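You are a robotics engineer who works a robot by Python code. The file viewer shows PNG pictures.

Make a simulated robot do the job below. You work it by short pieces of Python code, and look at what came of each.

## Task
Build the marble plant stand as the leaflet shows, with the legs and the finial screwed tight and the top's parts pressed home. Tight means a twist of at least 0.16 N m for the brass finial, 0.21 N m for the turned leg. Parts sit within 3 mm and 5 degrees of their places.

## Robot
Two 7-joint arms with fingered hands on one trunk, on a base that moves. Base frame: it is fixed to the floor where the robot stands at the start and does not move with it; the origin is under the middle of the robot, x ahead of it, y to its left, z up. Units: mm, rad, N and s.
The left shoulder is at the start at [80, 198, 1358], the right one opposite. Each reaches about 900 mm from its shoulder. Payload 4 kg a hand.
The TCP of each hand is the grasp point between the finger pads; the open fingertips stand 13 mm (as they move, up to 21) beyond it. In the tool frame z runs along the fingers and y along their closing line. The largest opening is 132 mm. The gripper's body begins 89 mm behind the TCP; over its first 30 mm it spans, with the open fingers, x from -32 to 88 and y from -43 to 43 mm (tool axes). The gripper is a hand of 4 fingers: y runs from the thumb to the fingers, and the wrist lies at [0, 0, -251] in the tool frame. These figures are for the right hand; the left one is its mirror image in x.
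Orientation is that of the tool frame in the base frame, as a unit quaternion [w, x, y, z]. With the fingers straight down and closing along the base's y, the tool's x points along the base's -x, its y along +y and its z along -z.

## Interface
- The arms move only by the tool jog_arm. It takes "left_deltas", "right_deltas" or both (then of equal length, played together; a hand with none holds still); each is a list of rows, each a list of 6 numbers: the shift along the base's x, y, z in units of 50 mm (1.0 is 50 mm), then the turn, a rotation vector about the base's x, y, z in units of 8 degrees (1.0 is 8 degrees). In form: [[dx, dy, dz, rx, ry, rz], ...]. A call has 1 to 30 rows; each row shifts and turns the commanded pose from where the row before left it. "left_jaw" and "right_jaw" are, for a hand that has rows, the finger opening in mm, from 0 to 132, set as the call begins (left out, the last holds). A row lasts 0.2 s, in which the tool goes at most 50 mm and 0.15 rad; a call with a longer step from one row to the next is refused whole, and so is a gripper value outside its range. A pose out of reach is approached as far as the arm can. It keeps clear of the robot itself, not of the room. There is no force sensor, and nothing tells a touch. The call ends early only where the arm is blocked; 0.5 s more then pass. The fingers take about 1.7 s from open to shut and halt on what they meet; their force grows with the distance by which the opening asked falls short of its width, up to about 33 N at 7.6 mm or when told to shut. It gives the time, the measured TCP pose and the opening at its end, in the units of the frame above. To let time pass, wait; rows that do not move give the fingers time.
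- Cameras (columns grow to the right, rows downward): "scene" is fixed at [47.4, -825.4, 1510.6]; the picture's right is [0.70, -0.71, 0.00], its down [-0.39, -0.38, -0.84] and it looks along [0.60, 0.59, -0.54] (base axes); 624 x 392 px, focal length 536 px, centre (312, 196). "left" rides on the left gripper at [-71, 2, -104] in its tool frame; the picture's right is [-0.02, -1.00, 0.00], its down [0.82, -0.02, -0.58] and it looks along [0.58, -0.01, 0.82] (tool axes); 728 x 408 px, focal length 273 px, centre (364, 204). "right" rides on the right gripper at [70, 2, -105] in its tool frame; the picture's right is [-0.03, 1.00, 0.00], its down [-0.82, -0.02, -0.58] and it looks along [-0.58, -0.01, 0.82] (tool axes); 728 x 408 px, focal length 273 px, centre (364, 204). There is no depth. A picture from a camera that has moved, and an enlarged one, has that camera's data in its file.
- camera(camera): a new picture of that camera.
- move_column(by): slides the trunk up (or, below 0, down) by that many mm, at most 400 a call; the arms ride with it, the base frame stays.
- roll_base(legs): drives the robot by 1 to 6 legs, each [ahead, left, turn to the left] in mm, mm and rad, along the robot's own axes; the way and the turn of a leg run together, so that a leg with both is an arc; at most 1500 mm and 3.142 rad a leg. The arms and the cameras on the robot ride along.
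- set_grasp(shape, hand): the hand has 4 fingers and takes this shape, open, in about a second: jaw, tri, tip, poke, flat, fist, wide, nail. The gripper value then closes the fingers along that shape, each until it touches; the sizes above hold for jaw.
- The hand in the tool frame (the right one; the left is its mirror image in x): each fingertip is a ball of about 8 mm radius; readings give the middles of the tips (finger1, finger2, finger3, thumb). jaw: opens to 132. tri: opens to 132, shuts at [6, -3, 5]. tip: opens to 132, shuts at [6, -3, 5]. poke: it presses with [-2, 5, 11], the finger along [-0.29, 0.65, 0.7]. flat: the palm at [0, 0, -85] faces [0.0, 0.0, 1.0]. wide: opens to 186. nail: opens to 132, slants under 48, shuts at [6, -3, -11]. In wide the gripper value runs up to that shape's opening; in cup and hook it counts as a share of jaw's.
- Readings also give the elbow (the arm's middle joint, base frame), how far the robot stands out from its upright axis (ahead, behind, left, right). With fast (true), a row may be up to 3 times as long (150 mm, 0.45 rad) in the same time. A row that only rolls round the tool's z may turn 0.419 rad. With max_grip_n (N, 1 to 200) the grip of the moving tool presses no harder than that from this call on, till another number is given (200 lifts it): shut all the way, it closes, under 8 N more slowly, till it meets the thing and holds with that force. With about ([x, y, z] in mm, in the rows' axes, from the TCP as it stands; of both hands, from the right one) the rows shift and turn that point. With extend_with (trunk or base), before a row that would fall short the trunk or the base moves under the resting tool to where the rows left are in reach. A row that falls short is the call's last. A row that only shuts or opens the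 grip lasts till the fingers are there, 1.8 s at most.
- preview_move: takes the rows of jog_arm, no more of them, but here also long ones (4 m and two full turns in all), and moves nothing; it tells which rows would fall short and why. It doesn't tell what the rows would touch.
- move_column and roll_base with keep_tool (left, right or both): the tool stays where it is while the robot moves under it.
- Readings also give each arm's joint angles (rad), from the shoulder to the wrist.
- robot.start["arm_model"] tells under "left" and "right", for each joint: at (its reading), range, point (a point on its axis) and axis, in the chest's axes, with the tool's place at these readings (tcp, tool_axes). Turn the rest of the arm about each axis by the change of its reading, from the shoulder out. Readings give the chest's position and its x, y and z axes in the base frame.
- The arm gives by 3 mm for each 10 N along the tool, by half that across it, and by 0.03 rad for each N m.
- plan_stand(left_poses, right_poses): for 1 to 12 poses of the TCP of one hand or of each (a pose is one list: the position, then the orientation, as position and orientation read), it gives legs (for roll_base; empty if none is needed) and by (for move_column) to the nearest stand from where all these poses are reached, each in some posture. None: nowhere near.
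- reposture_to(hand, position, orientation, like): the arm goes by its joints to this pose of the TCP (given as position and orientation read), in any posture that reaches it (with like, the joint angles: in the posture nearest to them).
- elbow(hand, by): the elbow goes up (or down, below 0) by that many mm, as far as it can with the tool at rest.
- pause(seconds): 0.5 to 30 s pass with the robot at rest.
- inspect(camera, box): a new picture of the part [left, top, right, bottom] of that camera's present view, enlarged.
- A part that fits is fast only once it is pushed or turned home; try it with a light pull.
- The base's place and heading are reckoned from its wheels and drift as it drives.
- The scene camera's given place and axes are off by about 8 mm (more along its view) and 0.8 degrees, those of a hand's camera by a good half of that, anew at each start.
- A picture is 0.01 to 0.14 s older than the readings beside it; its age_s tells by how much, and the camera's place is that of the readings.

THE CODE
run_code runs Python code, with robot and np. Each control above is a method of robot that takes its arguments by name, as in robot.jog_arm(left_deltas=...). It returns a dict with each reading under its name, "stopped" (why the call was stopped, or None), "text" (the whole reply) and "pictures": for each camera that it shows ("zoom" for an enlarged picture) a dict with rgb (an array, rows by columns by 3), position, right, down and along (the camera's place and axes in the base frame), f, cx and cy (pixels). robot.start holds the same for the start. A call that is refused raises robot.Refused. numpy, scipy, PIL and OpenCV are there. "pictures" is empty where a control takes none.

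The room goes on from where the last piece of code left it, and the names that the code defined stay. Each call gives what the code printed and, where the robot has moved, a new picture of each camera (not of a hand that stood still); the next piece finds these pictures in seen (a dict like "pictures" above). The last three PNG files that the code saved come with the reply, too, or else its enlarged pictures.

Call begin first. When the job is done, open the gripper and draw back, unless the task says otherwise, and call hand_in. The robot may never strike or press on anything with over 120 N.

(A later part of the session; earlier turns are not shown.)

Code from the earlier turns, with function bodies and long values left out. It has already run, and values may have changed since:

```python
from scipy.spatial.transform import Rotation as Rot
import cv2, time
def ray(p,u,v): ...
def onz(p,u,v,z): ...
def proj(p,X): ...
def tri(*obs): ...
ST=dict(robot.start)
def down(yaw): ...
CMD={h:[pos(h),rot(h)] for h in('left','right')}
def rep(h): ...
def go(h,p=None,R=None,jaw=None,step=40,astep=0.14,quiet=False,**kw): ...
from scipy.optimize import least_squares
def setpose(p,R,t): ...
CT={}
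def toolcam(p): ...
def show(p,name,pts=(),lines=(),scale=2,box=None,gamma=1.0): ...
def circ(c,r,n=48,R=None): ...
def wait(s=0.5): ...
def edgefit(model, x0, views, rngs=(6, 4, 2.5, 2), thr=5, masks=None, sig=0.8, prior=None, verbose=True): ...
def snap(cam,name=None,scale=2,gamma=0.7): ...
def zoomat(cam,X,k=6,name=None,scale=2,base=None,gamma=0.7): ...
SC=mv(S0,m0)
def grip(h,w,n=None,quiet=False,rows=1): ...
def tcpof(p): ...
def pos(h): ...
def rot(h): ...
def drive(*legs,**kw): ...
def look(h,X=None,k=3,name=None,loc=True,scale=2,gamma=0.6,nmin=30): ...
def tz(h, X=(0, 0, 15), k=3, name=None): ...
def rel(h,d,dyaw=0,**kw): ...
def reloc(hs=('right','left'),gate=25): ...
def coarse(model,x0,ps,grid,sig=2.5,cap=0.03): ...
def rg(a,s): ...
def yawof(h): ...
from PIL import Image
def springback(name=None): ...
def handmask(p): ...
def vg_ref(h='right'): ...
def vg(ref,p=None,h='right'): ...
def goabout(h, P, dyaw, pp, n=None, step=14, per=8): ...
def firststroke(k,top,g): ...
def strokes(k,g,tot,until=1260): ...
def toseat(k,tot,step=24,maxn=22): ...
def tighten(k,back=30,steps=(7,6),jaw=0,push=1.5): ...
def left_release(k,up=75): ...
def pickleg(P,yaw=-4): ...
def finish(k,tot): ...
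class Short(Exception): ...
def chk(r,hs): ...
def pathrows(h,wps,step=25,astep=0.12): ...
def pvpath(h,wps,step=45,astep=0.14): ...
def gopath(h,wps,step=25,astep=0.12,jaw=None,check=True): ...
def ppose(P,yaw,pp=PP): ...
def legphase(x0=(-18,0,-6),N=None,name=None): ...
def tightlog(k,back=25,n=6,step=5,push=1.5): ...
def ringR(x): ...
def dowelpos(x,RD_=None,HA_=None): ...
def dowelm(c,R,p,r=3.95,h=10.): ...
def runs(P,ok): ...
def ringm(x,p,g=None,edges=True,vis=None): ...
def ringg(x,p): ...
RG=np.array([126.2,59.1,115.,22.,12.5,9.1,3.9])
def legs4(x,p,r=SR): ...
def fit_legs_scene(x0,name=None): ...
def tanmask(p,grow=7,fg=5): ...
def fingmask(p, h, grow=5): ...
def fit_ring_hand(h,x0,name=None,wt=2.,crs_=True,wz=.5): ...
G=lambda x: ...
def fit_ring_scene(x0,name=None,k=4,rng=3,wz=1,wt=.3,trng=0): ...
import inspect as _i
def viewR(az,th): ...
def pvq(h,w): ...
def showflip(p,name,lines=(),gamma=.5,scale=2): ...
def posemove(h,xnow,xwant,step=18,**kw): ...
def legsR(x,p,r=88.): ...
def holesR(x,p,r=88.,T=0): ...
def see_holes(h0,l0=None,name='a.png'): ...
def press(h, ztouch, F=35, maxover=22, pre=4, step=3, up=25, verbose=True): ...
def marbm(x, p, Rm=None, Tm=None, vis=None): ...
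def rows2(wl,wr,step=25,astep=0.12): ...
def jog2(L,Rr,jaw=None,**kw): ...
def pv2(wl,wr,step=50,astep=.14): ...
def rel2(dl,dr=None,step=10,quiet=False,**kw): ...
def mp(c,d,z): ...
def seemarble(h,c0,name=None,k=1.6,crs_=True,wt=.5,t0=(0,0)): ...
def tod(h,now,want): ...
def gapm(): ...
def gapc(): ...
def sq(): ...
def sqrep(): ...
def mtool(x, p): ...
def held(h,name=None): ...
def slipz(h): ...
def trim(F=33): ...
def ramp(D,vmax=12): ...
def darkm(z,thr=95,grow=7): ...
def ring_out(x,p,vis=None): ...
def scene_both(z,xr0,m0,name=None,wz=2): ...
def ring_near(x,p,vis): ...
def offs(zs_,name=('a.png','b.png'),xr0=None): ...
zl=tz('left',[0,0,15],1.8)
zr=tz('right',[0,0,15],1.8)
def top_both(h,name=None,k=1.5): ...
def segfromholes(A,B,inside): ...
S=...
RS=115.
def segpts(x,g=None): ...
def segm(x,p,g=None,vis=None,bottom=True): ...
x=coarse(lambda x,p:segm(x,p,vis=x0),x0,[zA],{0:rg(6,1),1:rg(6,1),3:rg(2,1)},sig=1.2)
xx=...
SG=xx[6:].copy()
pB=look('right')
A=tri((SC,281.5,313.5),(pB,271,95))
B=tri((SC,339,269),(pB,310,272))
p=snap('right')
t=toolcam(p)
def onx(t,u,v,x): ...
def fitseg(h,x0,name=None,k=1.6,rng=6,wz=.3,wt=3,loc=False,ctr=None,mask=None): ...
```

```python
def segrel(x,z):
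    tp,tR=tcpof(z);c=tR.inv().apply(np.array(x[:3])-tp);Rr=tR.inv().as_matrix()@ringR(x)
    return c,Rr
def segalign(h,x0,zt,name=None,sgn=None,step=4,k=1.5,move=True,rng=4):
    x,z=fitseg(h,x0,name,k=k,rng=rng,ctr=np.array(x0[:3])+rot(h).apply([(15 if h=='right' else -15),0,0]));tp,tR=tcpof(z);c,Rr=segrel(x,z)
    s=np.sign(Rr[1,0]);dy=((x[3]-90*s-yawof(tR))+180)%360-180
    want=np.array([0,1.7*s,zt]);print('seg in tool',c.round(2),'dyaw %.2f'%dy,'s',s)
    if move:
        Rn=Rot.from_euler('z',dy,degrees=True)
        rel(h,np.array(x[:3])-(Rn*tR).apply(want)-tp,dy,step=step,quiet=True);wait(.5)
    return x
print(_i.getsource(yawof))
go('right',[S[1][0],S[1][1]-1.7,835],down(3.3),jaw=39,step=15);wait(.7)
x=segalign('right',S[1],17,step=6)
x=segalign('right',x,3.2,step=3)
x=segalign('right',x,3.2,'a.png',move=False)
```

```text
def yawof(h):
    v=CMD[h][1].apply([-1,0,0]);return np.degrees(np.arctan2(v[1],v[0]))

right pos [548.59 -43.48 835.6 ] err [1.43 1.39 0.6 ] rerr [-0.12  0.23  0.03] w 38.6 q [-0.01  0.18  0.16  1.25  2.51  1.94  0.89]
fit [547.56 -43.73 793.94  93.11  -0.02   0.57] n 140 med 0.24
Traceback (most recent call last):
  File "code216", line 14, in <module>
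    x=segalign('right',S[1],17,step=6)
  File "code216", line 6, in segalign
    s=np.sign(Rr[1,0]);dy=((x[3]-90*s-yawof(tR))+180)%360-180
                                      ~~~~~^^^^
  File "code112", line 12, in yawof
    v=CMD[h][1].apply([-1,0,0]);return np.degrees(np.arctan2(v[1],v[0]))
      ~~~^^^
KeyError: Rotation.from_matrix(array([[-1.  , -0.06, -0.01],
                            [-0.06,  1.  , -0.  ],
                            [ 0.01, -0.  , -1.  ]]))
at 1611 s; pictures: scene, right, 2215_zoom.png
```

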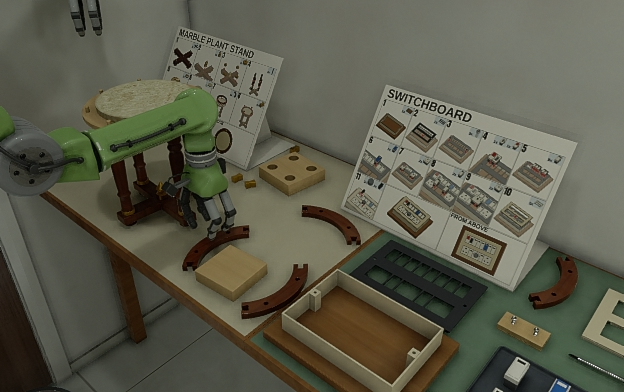

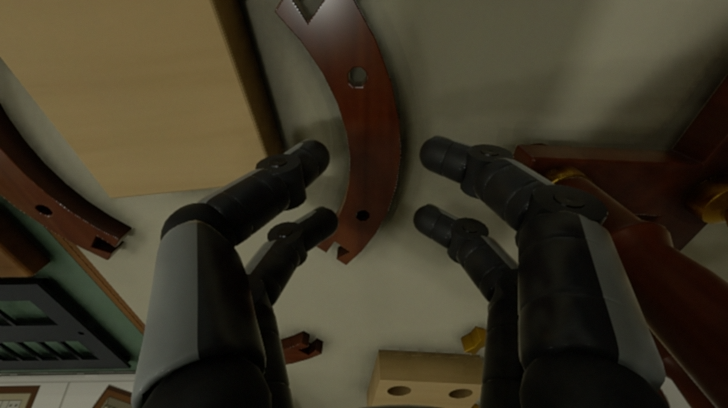

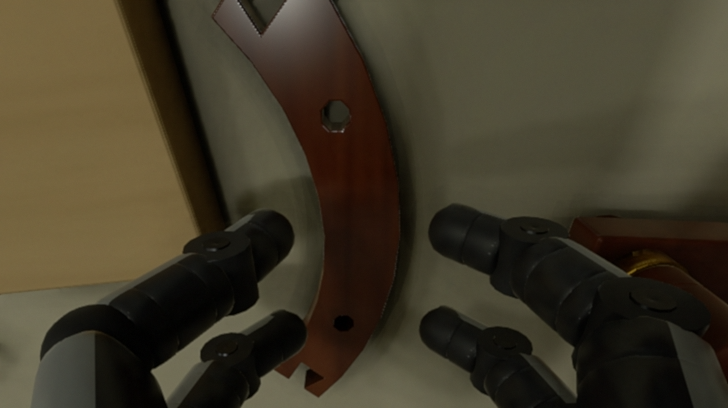

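```python
def yawR(R):
    v=R.apply([-1,0,0]);return np.degrees(np.arctan2(v[1],v[0]))
def segalign(h,x0,zt,name=None,step=4,k=1.4,move=True,rng=4):
    x,z=fitseg(h,x0,name,k=k,rng=rng,ctr=np.array(x0[:3])+rot(h).apply([(15 if h=='right' else -15),0,0]));tp,tR=tcpof(z);c,Rr=segrel(x,z)
    s=np.sign(Rr[1,0]);dy=((x[3]-90*s-yawR(tR))+180)%360-180
    want=np.array([0,1.7*s,zt]);print('seg in tool',c.round(2),'dyaw %.2f'%dy,'s',s)
    if move:
        Rn=Rot.from_euler('z',dy,degrees=True)
        rel(h,np.array(x[:3])-(Rn*tR).apply(want)-tp,dy,step=step,quiet=True);wait(.5)
    return x
x=segalign('right',S[1],17,step=6)
x=segalign('right',x,3.2,step=3)
x=segalign('right',x,3.2,'a.png',move=False)
zs=zoomat('scene',x[:3]+[0,0,20],6,'b.png',base=SC)
```

```text
fit [547.56 -43.73 794.05  93.07  -0.01   0.7 ] n 138 med 0.24
seg in tool [ 0.36  1.43 41.21] dyaw -0.24 s 1.0
fit [547.23 -43.24 794.29  93.03  -0.03   0.46] n 147 med 0.25
seg in tool [ 0.28  1.69 17.05] dyaw -0.24 s 1.0
fit [546.99 -43.26 793.82  93.14   0.04   0.27] n 153 med 0.27
seg in tool [0.11 1.71 3.51] dyaw 0.28 s 1.0
at 1615 s; pictures: scene, right, a.png, b.png
```

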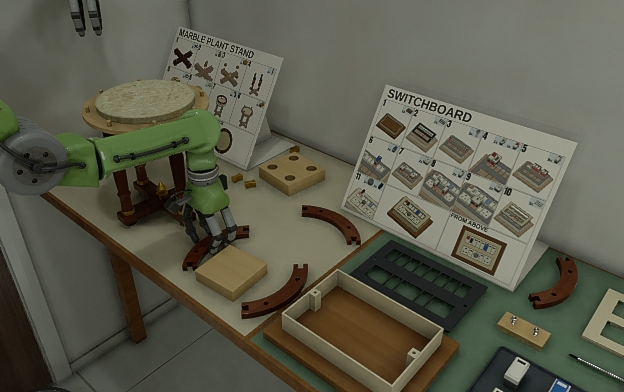

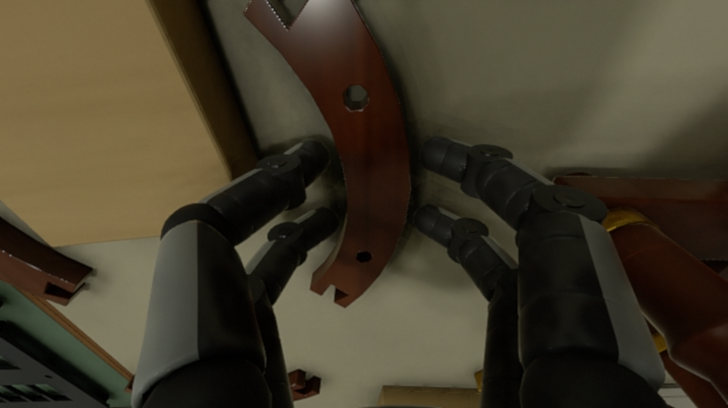

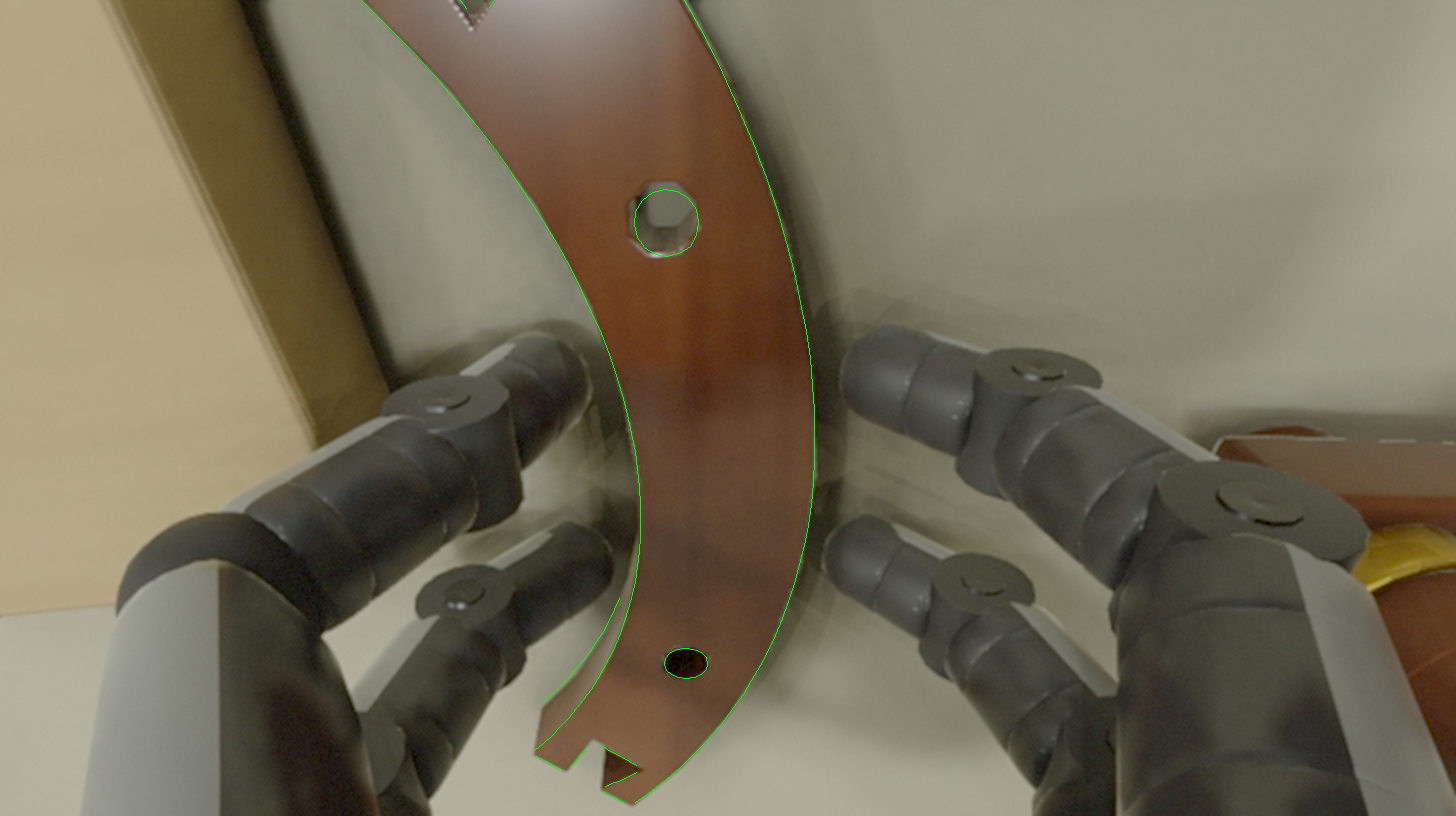

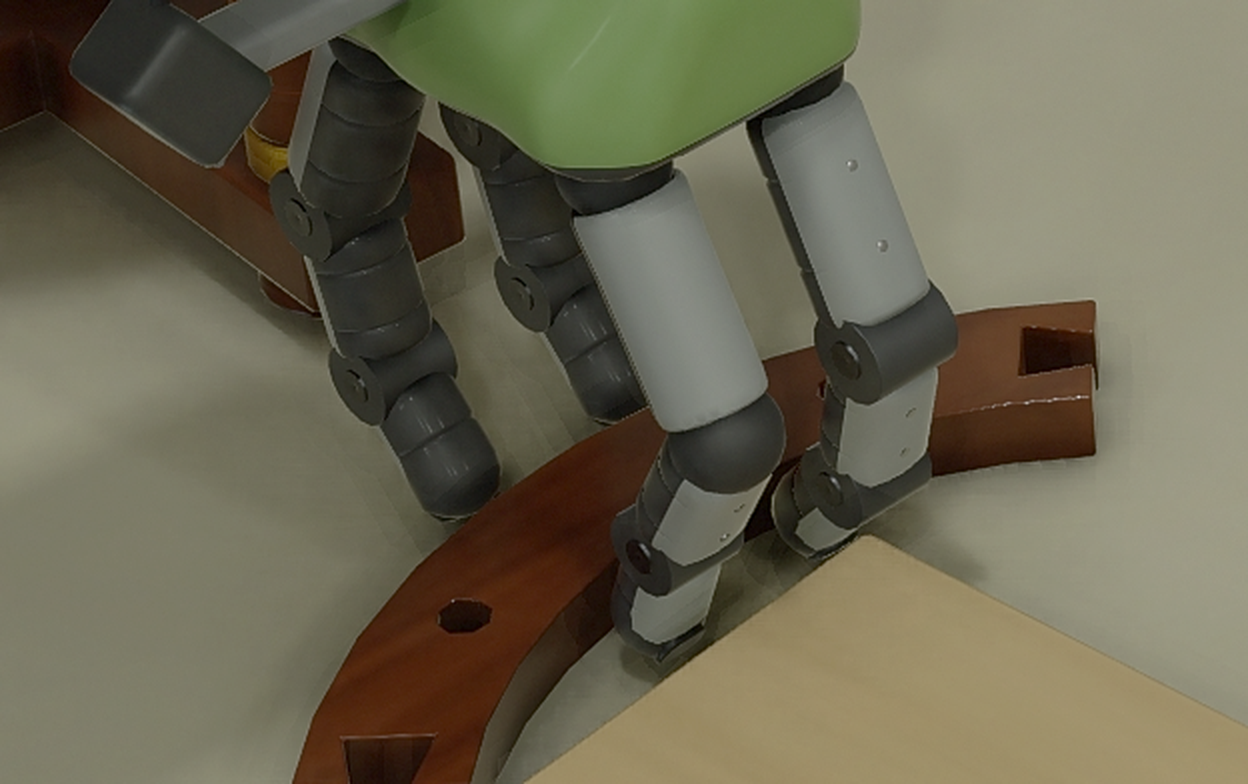

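```python
D0=down(0).as_matrix()
def hcam(z):
    q=dict(z);Rc,tc=CT[z['cam']];setpose(q,D0@Rc,D0@tc);return q
def heldseg(h,x0,name=None,k=1.15,crs_=True):
    z,t=tz(h,[22 if h=='right' else -22,0,3],k);q=hcam(z);mk=fingmask(z,h,3);x0=np.array(x0,float);m=lambda x,p:segm(x,p,vis=x0)
    x=coarse(m,x0,[q],{0:rg(2,1),1:rg(2,1),2:rg(2,1)},sig=1.2) if crs_ else x0
    x=edgefit(m,x,[q],rngs=(4,3,2,2),thr=1.5,masks=[mk],prior=lambda x:(x[4:6]-x0[4:6])*.3)
    if name: show(q,name,lines=m(x,q),gamma=.5)
    return x,z
grip('right',15,n=10);wait(1.2);print(ST['right_fingertips'],ST['right_width'])
hs,z=heldseg('right',[0,1.7,-3.5,90,0,0])
rel('right',[0,0,8],step=3);wait(1)
hs,z=heldseg('right',hs,'a.png');print(ST['right_fingertips'],ST['right_width'])
zs=zoomat('scene',x[:3]+[0,0,20],6,'b.png',base=SC)
```

```text
right w 28.4 [[18.0, 19.9, 4.6], [-18.1, 21.6, 5.4], [-18.2, -21.3, 4.6], [18.2, -21.9, 5.7]]
[[18.0, 19.9, 4.6], [-18.1, 21.6, 5.4], [-18.2, -21.3, 4.6], [18.2, -21.9, 5.7]] 28.3
fit [-0.17  1.85 -1.99 90.51  0.46  0.23] n 132 med 0.23
right pos [546.78 -43.39 804.9 ] err [ 0.45  1.87 -0.04] rerr [0.23 0.01 0.16] w 28.3 q [-0.01  0.22  0.1   1.18  2.58  1.8   0.96]
fit [-0.21  1.7  -2.52 90.64  0.77 -0.34] n 125 med 0.25
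[[18.0, 19.9, 4.6], [-17.9, 21.3, 3.9], [-18.2, -21.3, 4.6], [18.2, -21.9, 5.7]] 28.3
at 1619 s; pictures: scene, right, a.png, b.png
```

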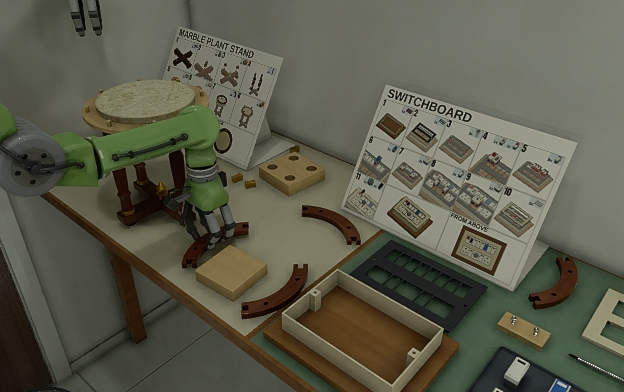

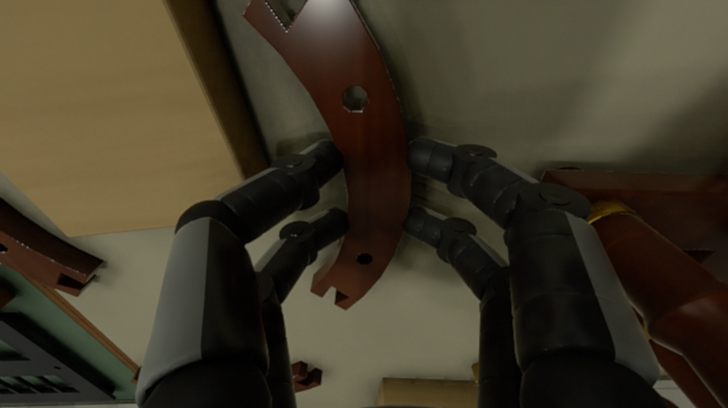

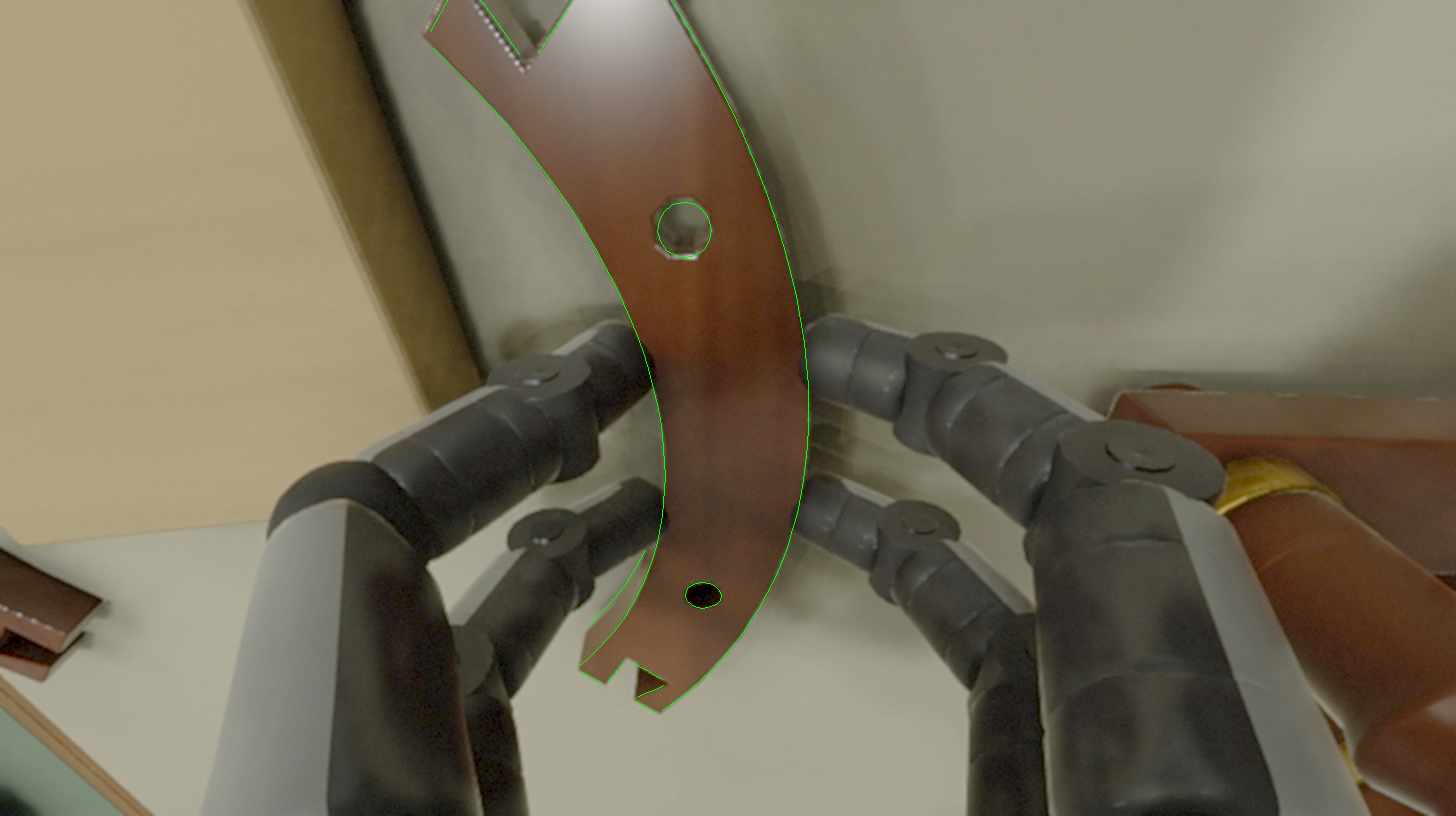

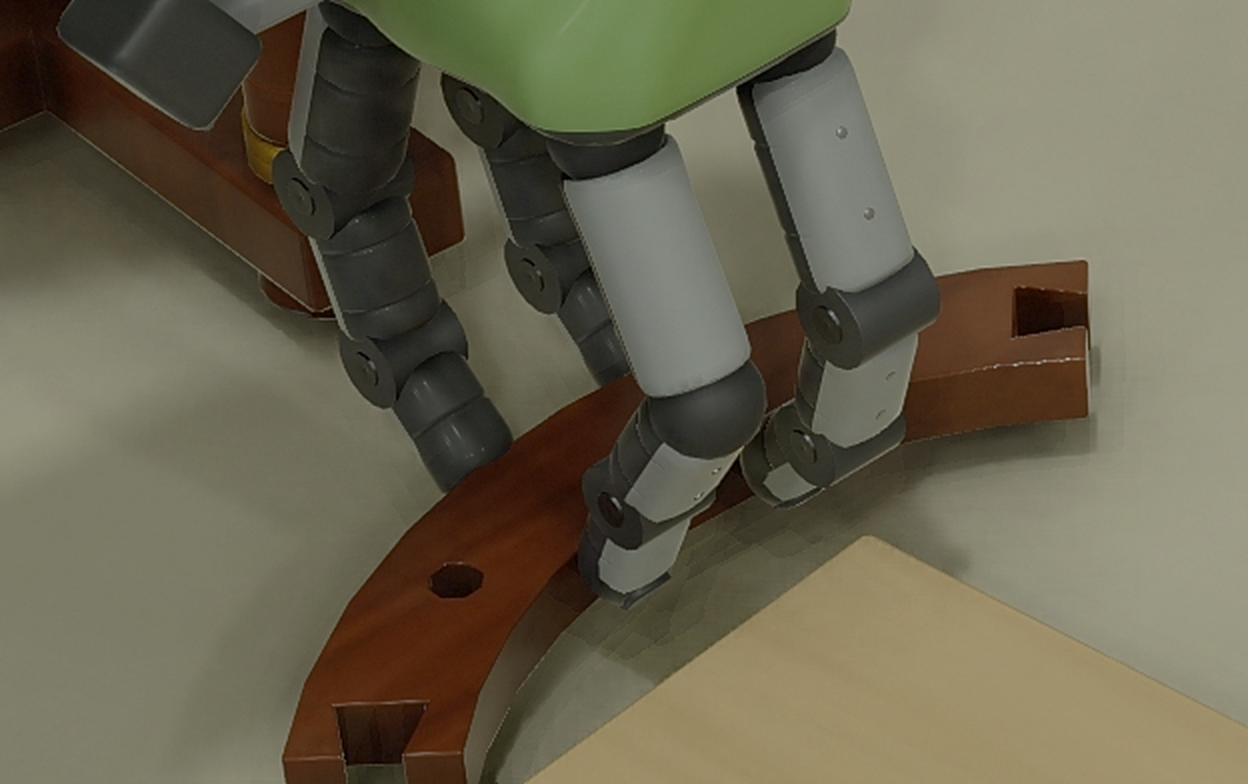

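```python
TOP=np.array([555.5,145.,1043.4,-.6,0,0])
def segtarget(k,T=None,dz=14.,out=0):
    T=TOP if T is None else T;ph=T[3]+45+90*k
    return np.r_[T[:2]+(RS+out)*np.array([np.cos(np.radians(ph)),np.sin(np.radians(ph))]),T[2]+dz,ph,0,0]
def handfor(xw,hs):
    # hand pose that puts the held part (pose hs in the hand frame H) at the world pose xw
    RH=Rot.from_matrix(ringR(xw)@ringR(hs).T);return np.array(xw[:3])-RH.apply(hs[:3]),RH*down(0)
xt=segtarget(1,dz=14+14+22);Pw,Rw=handfor(xt,np.r_[hs[:4],0,0]);print(Pw,yawR(Rw))
P=CMD['right'][0]
gopath('right',[(P+[0,0,35],CMD['right'][1]),(P+[0,-35,60],CMD['right'][1]),(np.array([555,-80,1098.]),down(10)),(Pw,Rw)],step=22);wait(.5)
hs,z=heldseg('right',hs,None);p=snap('right');show(p,'a.png',gamma=.6)
```

```text
[ 476.37  226.09 1095.92] 43.75873776916495
every row is in reach
right pos [ 478.35  226.3  1095.5 ] err [ 1.99  0.22 -0.42] rerr [ 0.11  0.04 -0.09] w 28.8 q [-0.65 -0.1   1.4   0.69  2.05  2.64  0.36]
fit [ 0.02  1.99 -2.88 90.52  0.01 -0.03] n 128 med 0.25
at 1627 s; pictures: scene, right, a.png
```

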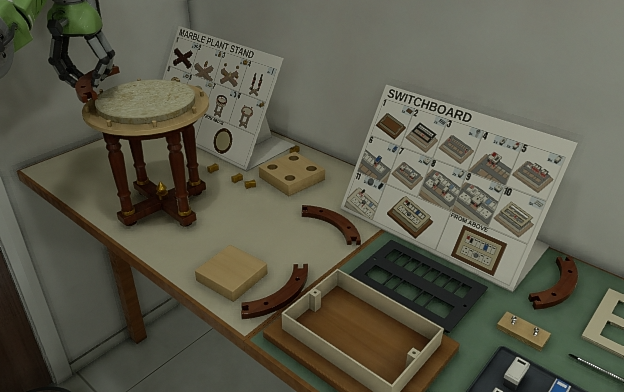

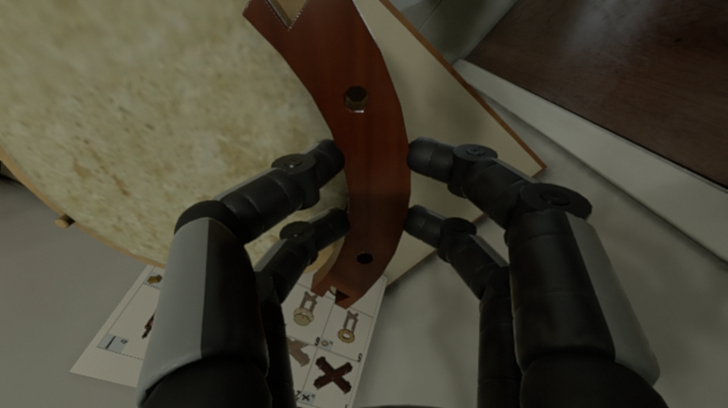

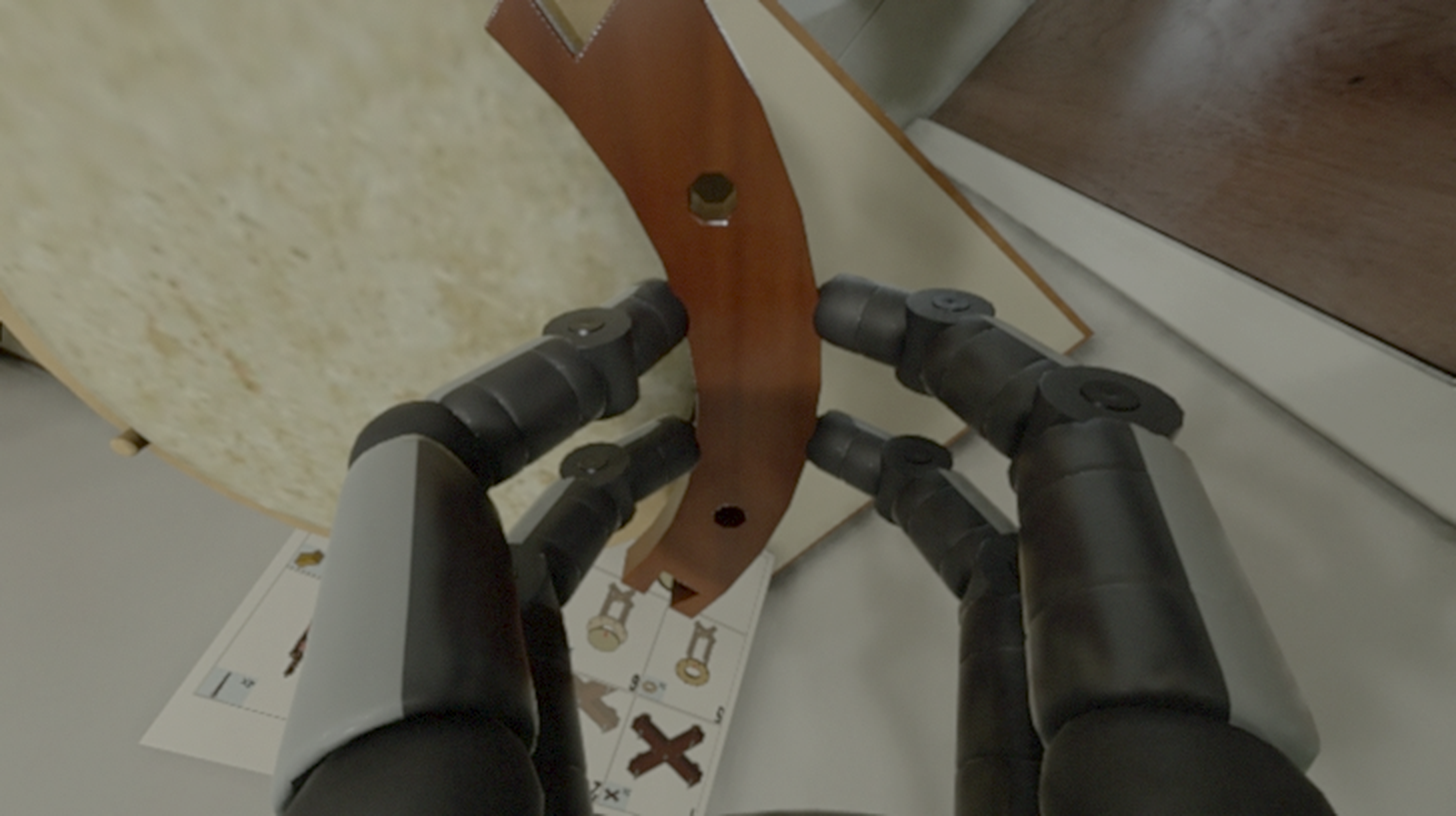

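```python
rep('left')
gopath('left',[(np.array([625,400,1130.]),down(90)),(np.array([625,312,1125.]),down(68))],jaw=132,step=25);wait(.7)
zL=zoomat('left',[540,160,1055],1.8,'a.png')
```

```text
left pos [ 598.16  439.13 1131.8 ] err [0.39 1.6  2.3 ] rerr [0. 0. 0.] w 20.4 q [ 0.19  0.11  1.4   0.49  2.05  2.64 -0.24]
every row is in reach
left pos [ 627.72  315.21 1125.9 ] err [2.72 3.21 0.9 ] rerr [ 0.06 -0.09  0.17] w 132.1 q [-0.06  0.23  1.42  0.26  2.2   2.44 -1.25]
at 1632 s; pictures: scene, left, a.png
```

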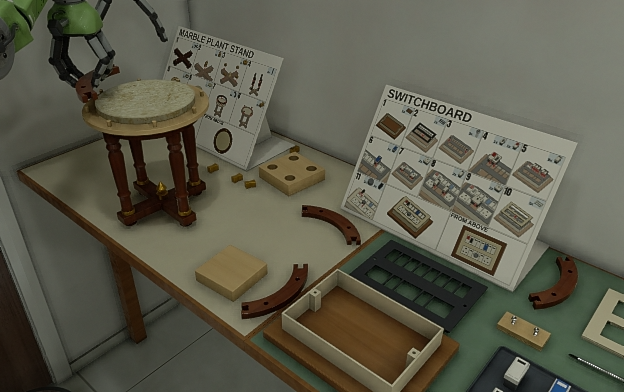

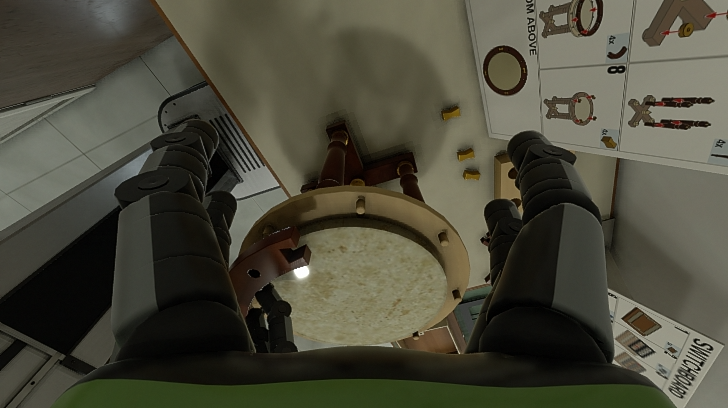

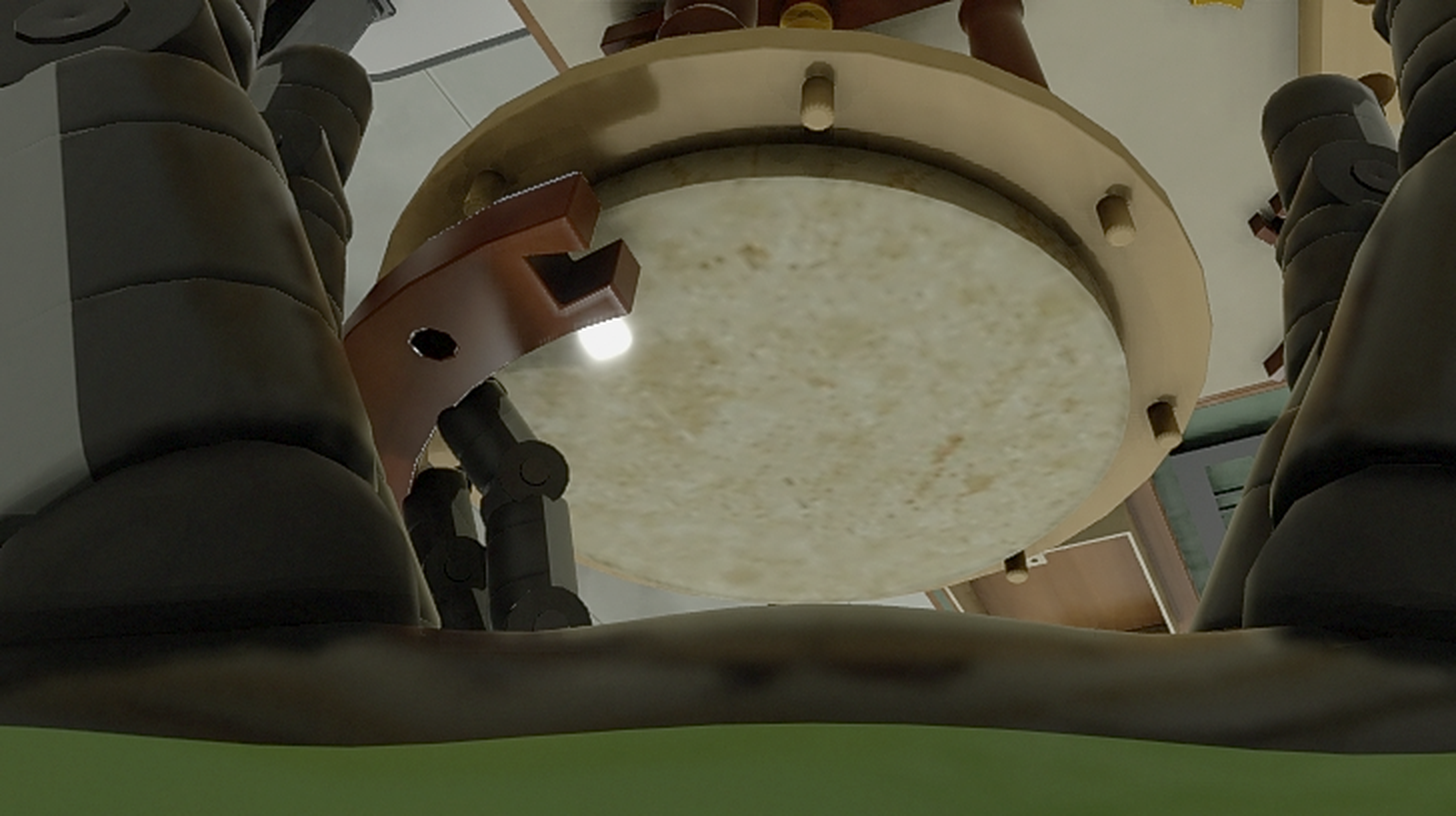

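```python
from scipy.ndimage import map_coordinates, gaussian_filter
MZ=13.7;PX=0.5;gx=np.arange(-100,100.01,PX);GX,GY=np.meshgrid(gx,gx);GP=np.c_[GX.ravel(),GY.ravel(),np.full(GX.size,MZ)]
def rectify(z,x,mask=None):
    W=np.array(x[:3])+GP@ringR(x).T;uv=proj(z,W);a=z['rgb'].astype(float);H_,W_=a.shape[:2]
    ok=(uv[:,0]>2)&(uv[:,0]<W_-3)&(uv[:,1]>2)&(uv[:,1]<H_-3)&(np.hypot(GP[:,0],GP[:,1])<96.5)&((W-z['position'])@z['along']>10)
    c=np.stack([map_coordinates(a[...,i],[uv[:,1]-.5,uv[:,0]-.5],order=1,mode='nearest') for i in range(3)],1)
    s=c.sum(1)+1;ok&=(c[:,1]>0.88*c[:,0])&(c[:,1]<1.08*c[:,0])&(c[:,2]<0.92*c[:,0])&(s>130)&(s<620)
    if mask is not None: ok&=map_coordinates(mask,[uv[:,1]-.5,uv[:,0]-.5],order=0,mode='nearest')>0
    ok=cv2.erode(cv2.morphologyEx(ok.reshape(GX.shape).astype(np.uint8),cv2.MORPH_CLOSE,np.ones((5,5),np.uint8)),np.ones((9,9),np.uint8)).astype(float)
    f=(np.log(c[:,2]+3)*2-np.log(c[:,0]+3)).reshape(GX.shape)
    g=lambda s_:gaussian_filter(f*ok,s_/PX)/(gaussian_filter(ok,s_/PX)+1e-6)
    return (g(1.0)-g(4.0))*ok,ok,c.reshape(GX.shape+(3,))
def fit_top(z,x0,h=None,dow=range(8),name=None):
    x0=np.array(x0,float);mk=fingmask(z,h,3) if h else None
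    def m(x,p):
        R=ringR(x);D=dowelpos(x,RG[2],RG[3]);out=[]
        for i in dow: out+=dowelm(D[i],R,p,h=RG[4],r=RG[6])
        return out+marbm(np.r_[np.array(x[:3])+R@[0,0,MZ],0,x[4:6]],p,vis=x0)
    x=coarse(m,x0,[z],{0:rg(4,1),1:rg(4,1),2:rg(2,1)},sig=1.2)
    x=edgefit(m,x,[z],rngs=(3,2,2),thr=1.5,masks=[mk],prior=lambda x:x[4:6]*.5)
    if name: show(z,name,lines=m(x,z),gamma=.6)
    return x
xL=fit_top(zL,TOP,'left',dow=[0,1,6,7],name='a.png')
REF=rectify(zL,xL)
def regtop(z,x0,mask=None,rng=7,wz=.5,wt=2.,verbose=True):
    x=np.array(x0,float);x0=x.copy()
    for it in range(3):
        f,ok,_=rectify(z,x,mask);n=int(11/PX);r=int((rng if it==0 else 2)/PX);A=[];B=[];Wt=[]
        for i in range(n+r,len(gx)-n-r,int(9/PX)):
            for j in range(n+r,len(gx)-n-r,int(9/PX)):
                if REF[1][i-n:i+n+1,j-n:j+n+1].mean()<.93 or ok[i-n:i+n+1,j-n:j+n+1].mean()<.93: continue
                c=cv2.matchTemplate(f[i-n-r:i+n+r+1,j-n-r:j+n+r+1].astype(np.float32),REF[0][i-n:i+n+1,j-n:j+n+1].astype(np.float32),cv2.TM_CCOEFF_NORMED)
                a,b=np.unravel_index(c.argmax(),c.shape)
                if c[a,b]<.6 or min(a,b)==0 or max(a,b)==2*r: continue
                da=.5*(c[a-1,b]-c[a+1,b])/(c[a-1,b]-2*c[a,b]+c[a+1,b]);db=.5*(c[a,b-1]-c[a,b+1])/(c[a,b-1]-2*c[a,b]+c[a,b+1])
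                A.append([gx[j],gx[i],MZ]);B.append([gx[j]+(b+db-r)*PX,gx[i]+(a+da-r)*PX,MZ])
        if len(A)<6: print('regtop failed',len(A));return None
        A=np.array(A);uv=proj(z,x[:3]+np.array(B)@ringR(x).T);sc=np.linalg.norm(x[:3]+A@ringR(x).T-z['position'],axis=1)[:,None]/z['f']
        s=least_squares(lambda y:np.r_[((proj(z,y[:3]+A@ringR(y).T)-uv)*sc).ravel()/.3,(y[2]-x0[2])*wz,(y[4:6]-x0[4:6])*wt],x,loss='cauchy');x=s.x
    if verbose: print('regtop',x.round(2),'n',len(A),'med mm %.2f'%(np.median(np.abs(s.fun))*.3))
    return x
pR=snap('right');xR=regtop(pR,TOP,fingmask(pR,'right',3))
fR=rectify(pR,xR if xR is not None else TOP)
Image.fromarray(np.clip(np.hstack([REF[0],fR[0]])*1500+128,0,255).astype(np.uint8)).save('b.png')
```

```text
fit [ 555.42  146.92 1044.97   -0.7     0.01    0.38] n 268 med 0.26
regtop [ 552.33  144.82 1045.47   -0.17    0.51    0.12] n 115 med mm 0.05
at 1632 s; pictures: a.png, b.png
```

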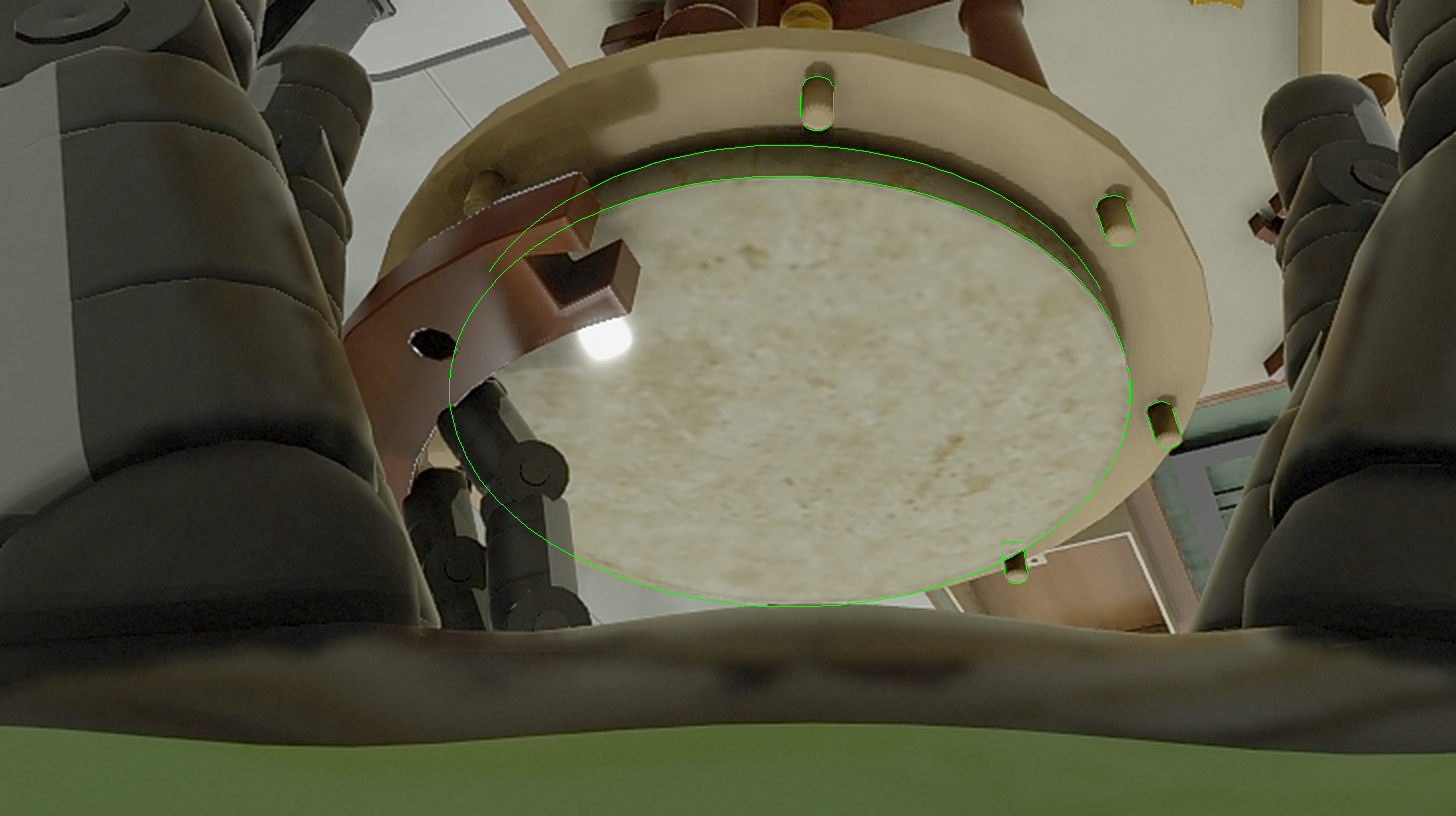

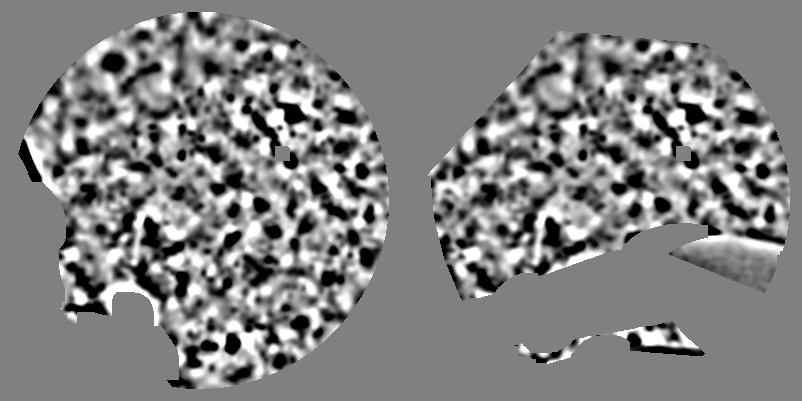

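```python
regtop(zr[0],[557.05,145.04,1043.23,-.66,0,0]);regtop(zl[0],[557.39,146.59,1042.92,-.64,0,0])
def compose(T,loc):
    R=ringR(T)@ringR(loc);p=np.array(T[:3])+ringR(T)@np.array(loc[:3]);return topose(p,R)
def topose(p,R):
    n=R[:,2];rv=np.cross([0,0,1],n);s=np.linalg.norm(rv);rv=rv/s*np.arcsin(s) if s>1e-9 else rv
    Ry=Rot.from_rotvec(rv).inv().as_matrix()@R;return np.r_[p,np.degrees(np.arctan2(Ry[1,0],Ry[0,0])),np.degrees(rv[:2])]
def relpose(T,x):
    Ri=ringR(T).T;return topose(Ri@(np.array(x[:3])-T[:3]),Ri@ringR(x))
def segloc(k,dz,out=0):
    ph=45+90*k;return np.r_[(RS+out)*np.cos(np.radians(ph)),(RS+out)*np.sin(np.radians(ph)),dz,ph,0,0]
def wrap(a): return (a+180)%360-180
def seeplace(h,k,name=None):
    global hs,TP
    p=snap(h);tp,tR=tcpof(p);mk=fingmask(p,h,3)
    hs,z=heldseg(h,hs,name,crs_=False)
    xs_=topose(tp+(tR*down(0).inv()).apply(hs[:3]),(tR*down(0).inv()).as_matrix()@ringR(hs))
    T=regtop(p,TP,mk)
    TP=np.r_[T[:4],0,0]
    e=relpose(compose(T,segloc(k,14)),xs_)
    print('  error radial %.2f tang %.2f height %.2f yaw %.2f tilt'%(e[0],e[1],e[2],wrap(e[3])),e[4:].round(2))
    return xs_,T,e
def segmove(h,k,xs_,T,height,out=.5,step=4,tiltgain=.7):
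    xw=compose(T,segloc(k,14+height,out));xw[4:]=xs_[4:]+tiltgain*(xw[4:]*.6-xs_[4:])
    posemove(h,xs_,xw,step=step,quiet=True);wait(.5)
TP=np.array([552.3,144.8,1045,-.2,0,0])
xs_,T,e=seeplace('right',1)
segmove('right',1,xs_,T,18)
xs_,T,e=seeplace('right',1)
zL=zoomat('left',[500,230,1060],3.5,None);show(zL,'a.png',gamma=.5)
```

```text
regtop [ 557.39  143.5  1044.23   -0.22   -0.6    -0.31] n 29 med mm 0.06
regtop [ 555.78  146.78 1044.38   -0.61    0.16    0.07] n 16 med mm 0.06
fit [ 0.02  2.   -2.95 90.52 -0.29  0.02] n 129 med 0.25
regtop [ 552.36  144.81 1045.42   -0.17    0.48    0.08] n 115 med mm 0.05
  error radial -3.05 tang -3.34 height 35.42 yaw -0.56 tilt [0.28 0.36]
fit [-0.01  1.8  -3.06 90.57  0.17 -0.49] n 131 med 0.24
regtop [ 553.9   145.01 1045.41   -0.16    0.37   -0.01] n 85 med mm 0.05
  error radial 1.26 tang -0.08 height 15.06 yaw 0.04 tilt [-0.24 -0.07]
at 1634 s; pictures: scene, right, a.png
```

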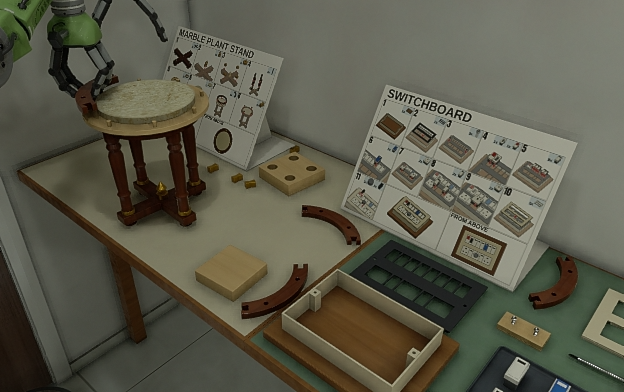

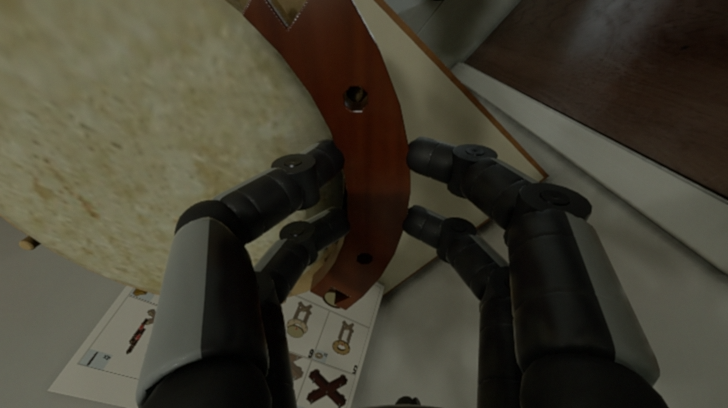

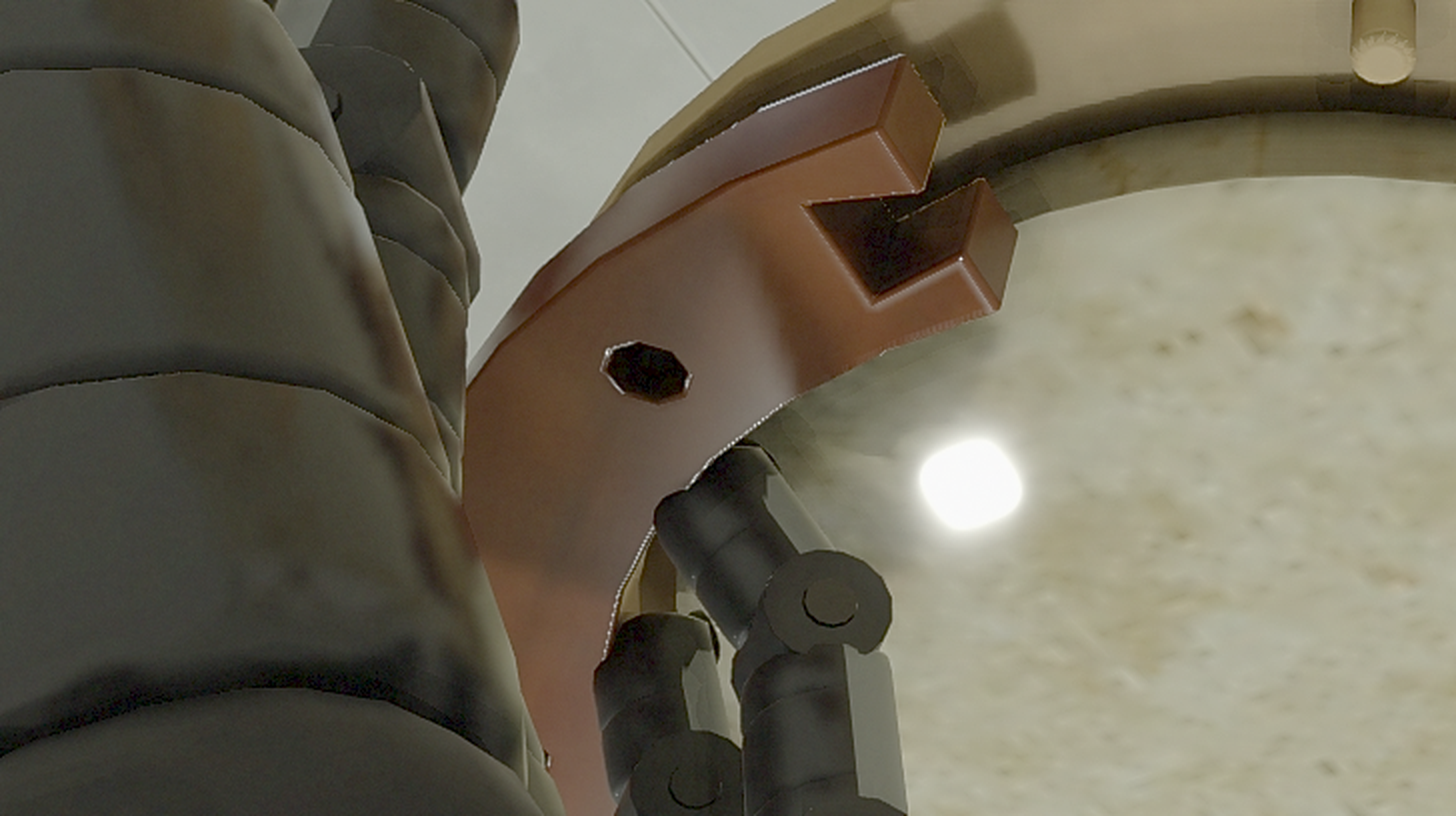

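```python
def holeview(h,xs_,T,k,name,kk=6):
    H=segpts(xs_)['holes'];i=int(np.argmin([np.linalg.norm(c-snap(h)['position']) for c in H[:]]));c=H[i]
    z=zoomat(h,c-[0,0,7],kk);R=ringR(xs_);D=dowelpos(T,RG[2],RG[3]);d=D[np.argmin(np.linalg.norm(D-c,axis=1))]
    L=[circ(c,4.44,24,R),circ(c-R@[0,0,14],4.44,24,R),circ(d+[0,0,12.5],2.9,20),circ(d+[0,0,11.3],3.9,20)]
    a=show(z,None,gamma=.4,scale=3,box=(234,74,494,334));b=show(z,None,lines=L,gamma=.4,scale=3,box=(234,74,494,334))
    im=Image.new('RGB',(1560,780));im.paste(a,(0,0));im.paste(b,(780,0));im.save(name);return z
zh=holeview('right',xs_,T,1,'a.png')
zL=zoomat('left',[540,160,1055],1.8)
def m(x,p):
    R=ringR(x);D=dowelpos(x,RG[2],RG[3]);out=[]
    for i in [0,1,6,7]: out+=dowelm(D[i],R,p,h=x[10],r=RG[6])
    return out+marbm(np.r_[np.array(x[:3])+R@[x[8],x[9],x[7]],0,x[4:6],x[6],12],p,vis=xL)
xq=edgefit(m,np.r_[xL,99.2,13.7,0,0,12.5],[zL],rngs=(3,2,2),thr=1.5,masks=[fingmask(zL,'left',3)],prior=lambda x:np.r_[x[4:6]*.5,x[8:10]*3])
show(zL,'b.png',lines=m(xq,zL),gamma=.6)
```

```text
fit [ 555.45  147.05 1044.89   -0.73   -0.01    0.29   99.09   14.02   -0.18    0.06   12.46] n 270 med 0.24
at 1634 s; pictures: a.png, b.png
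```

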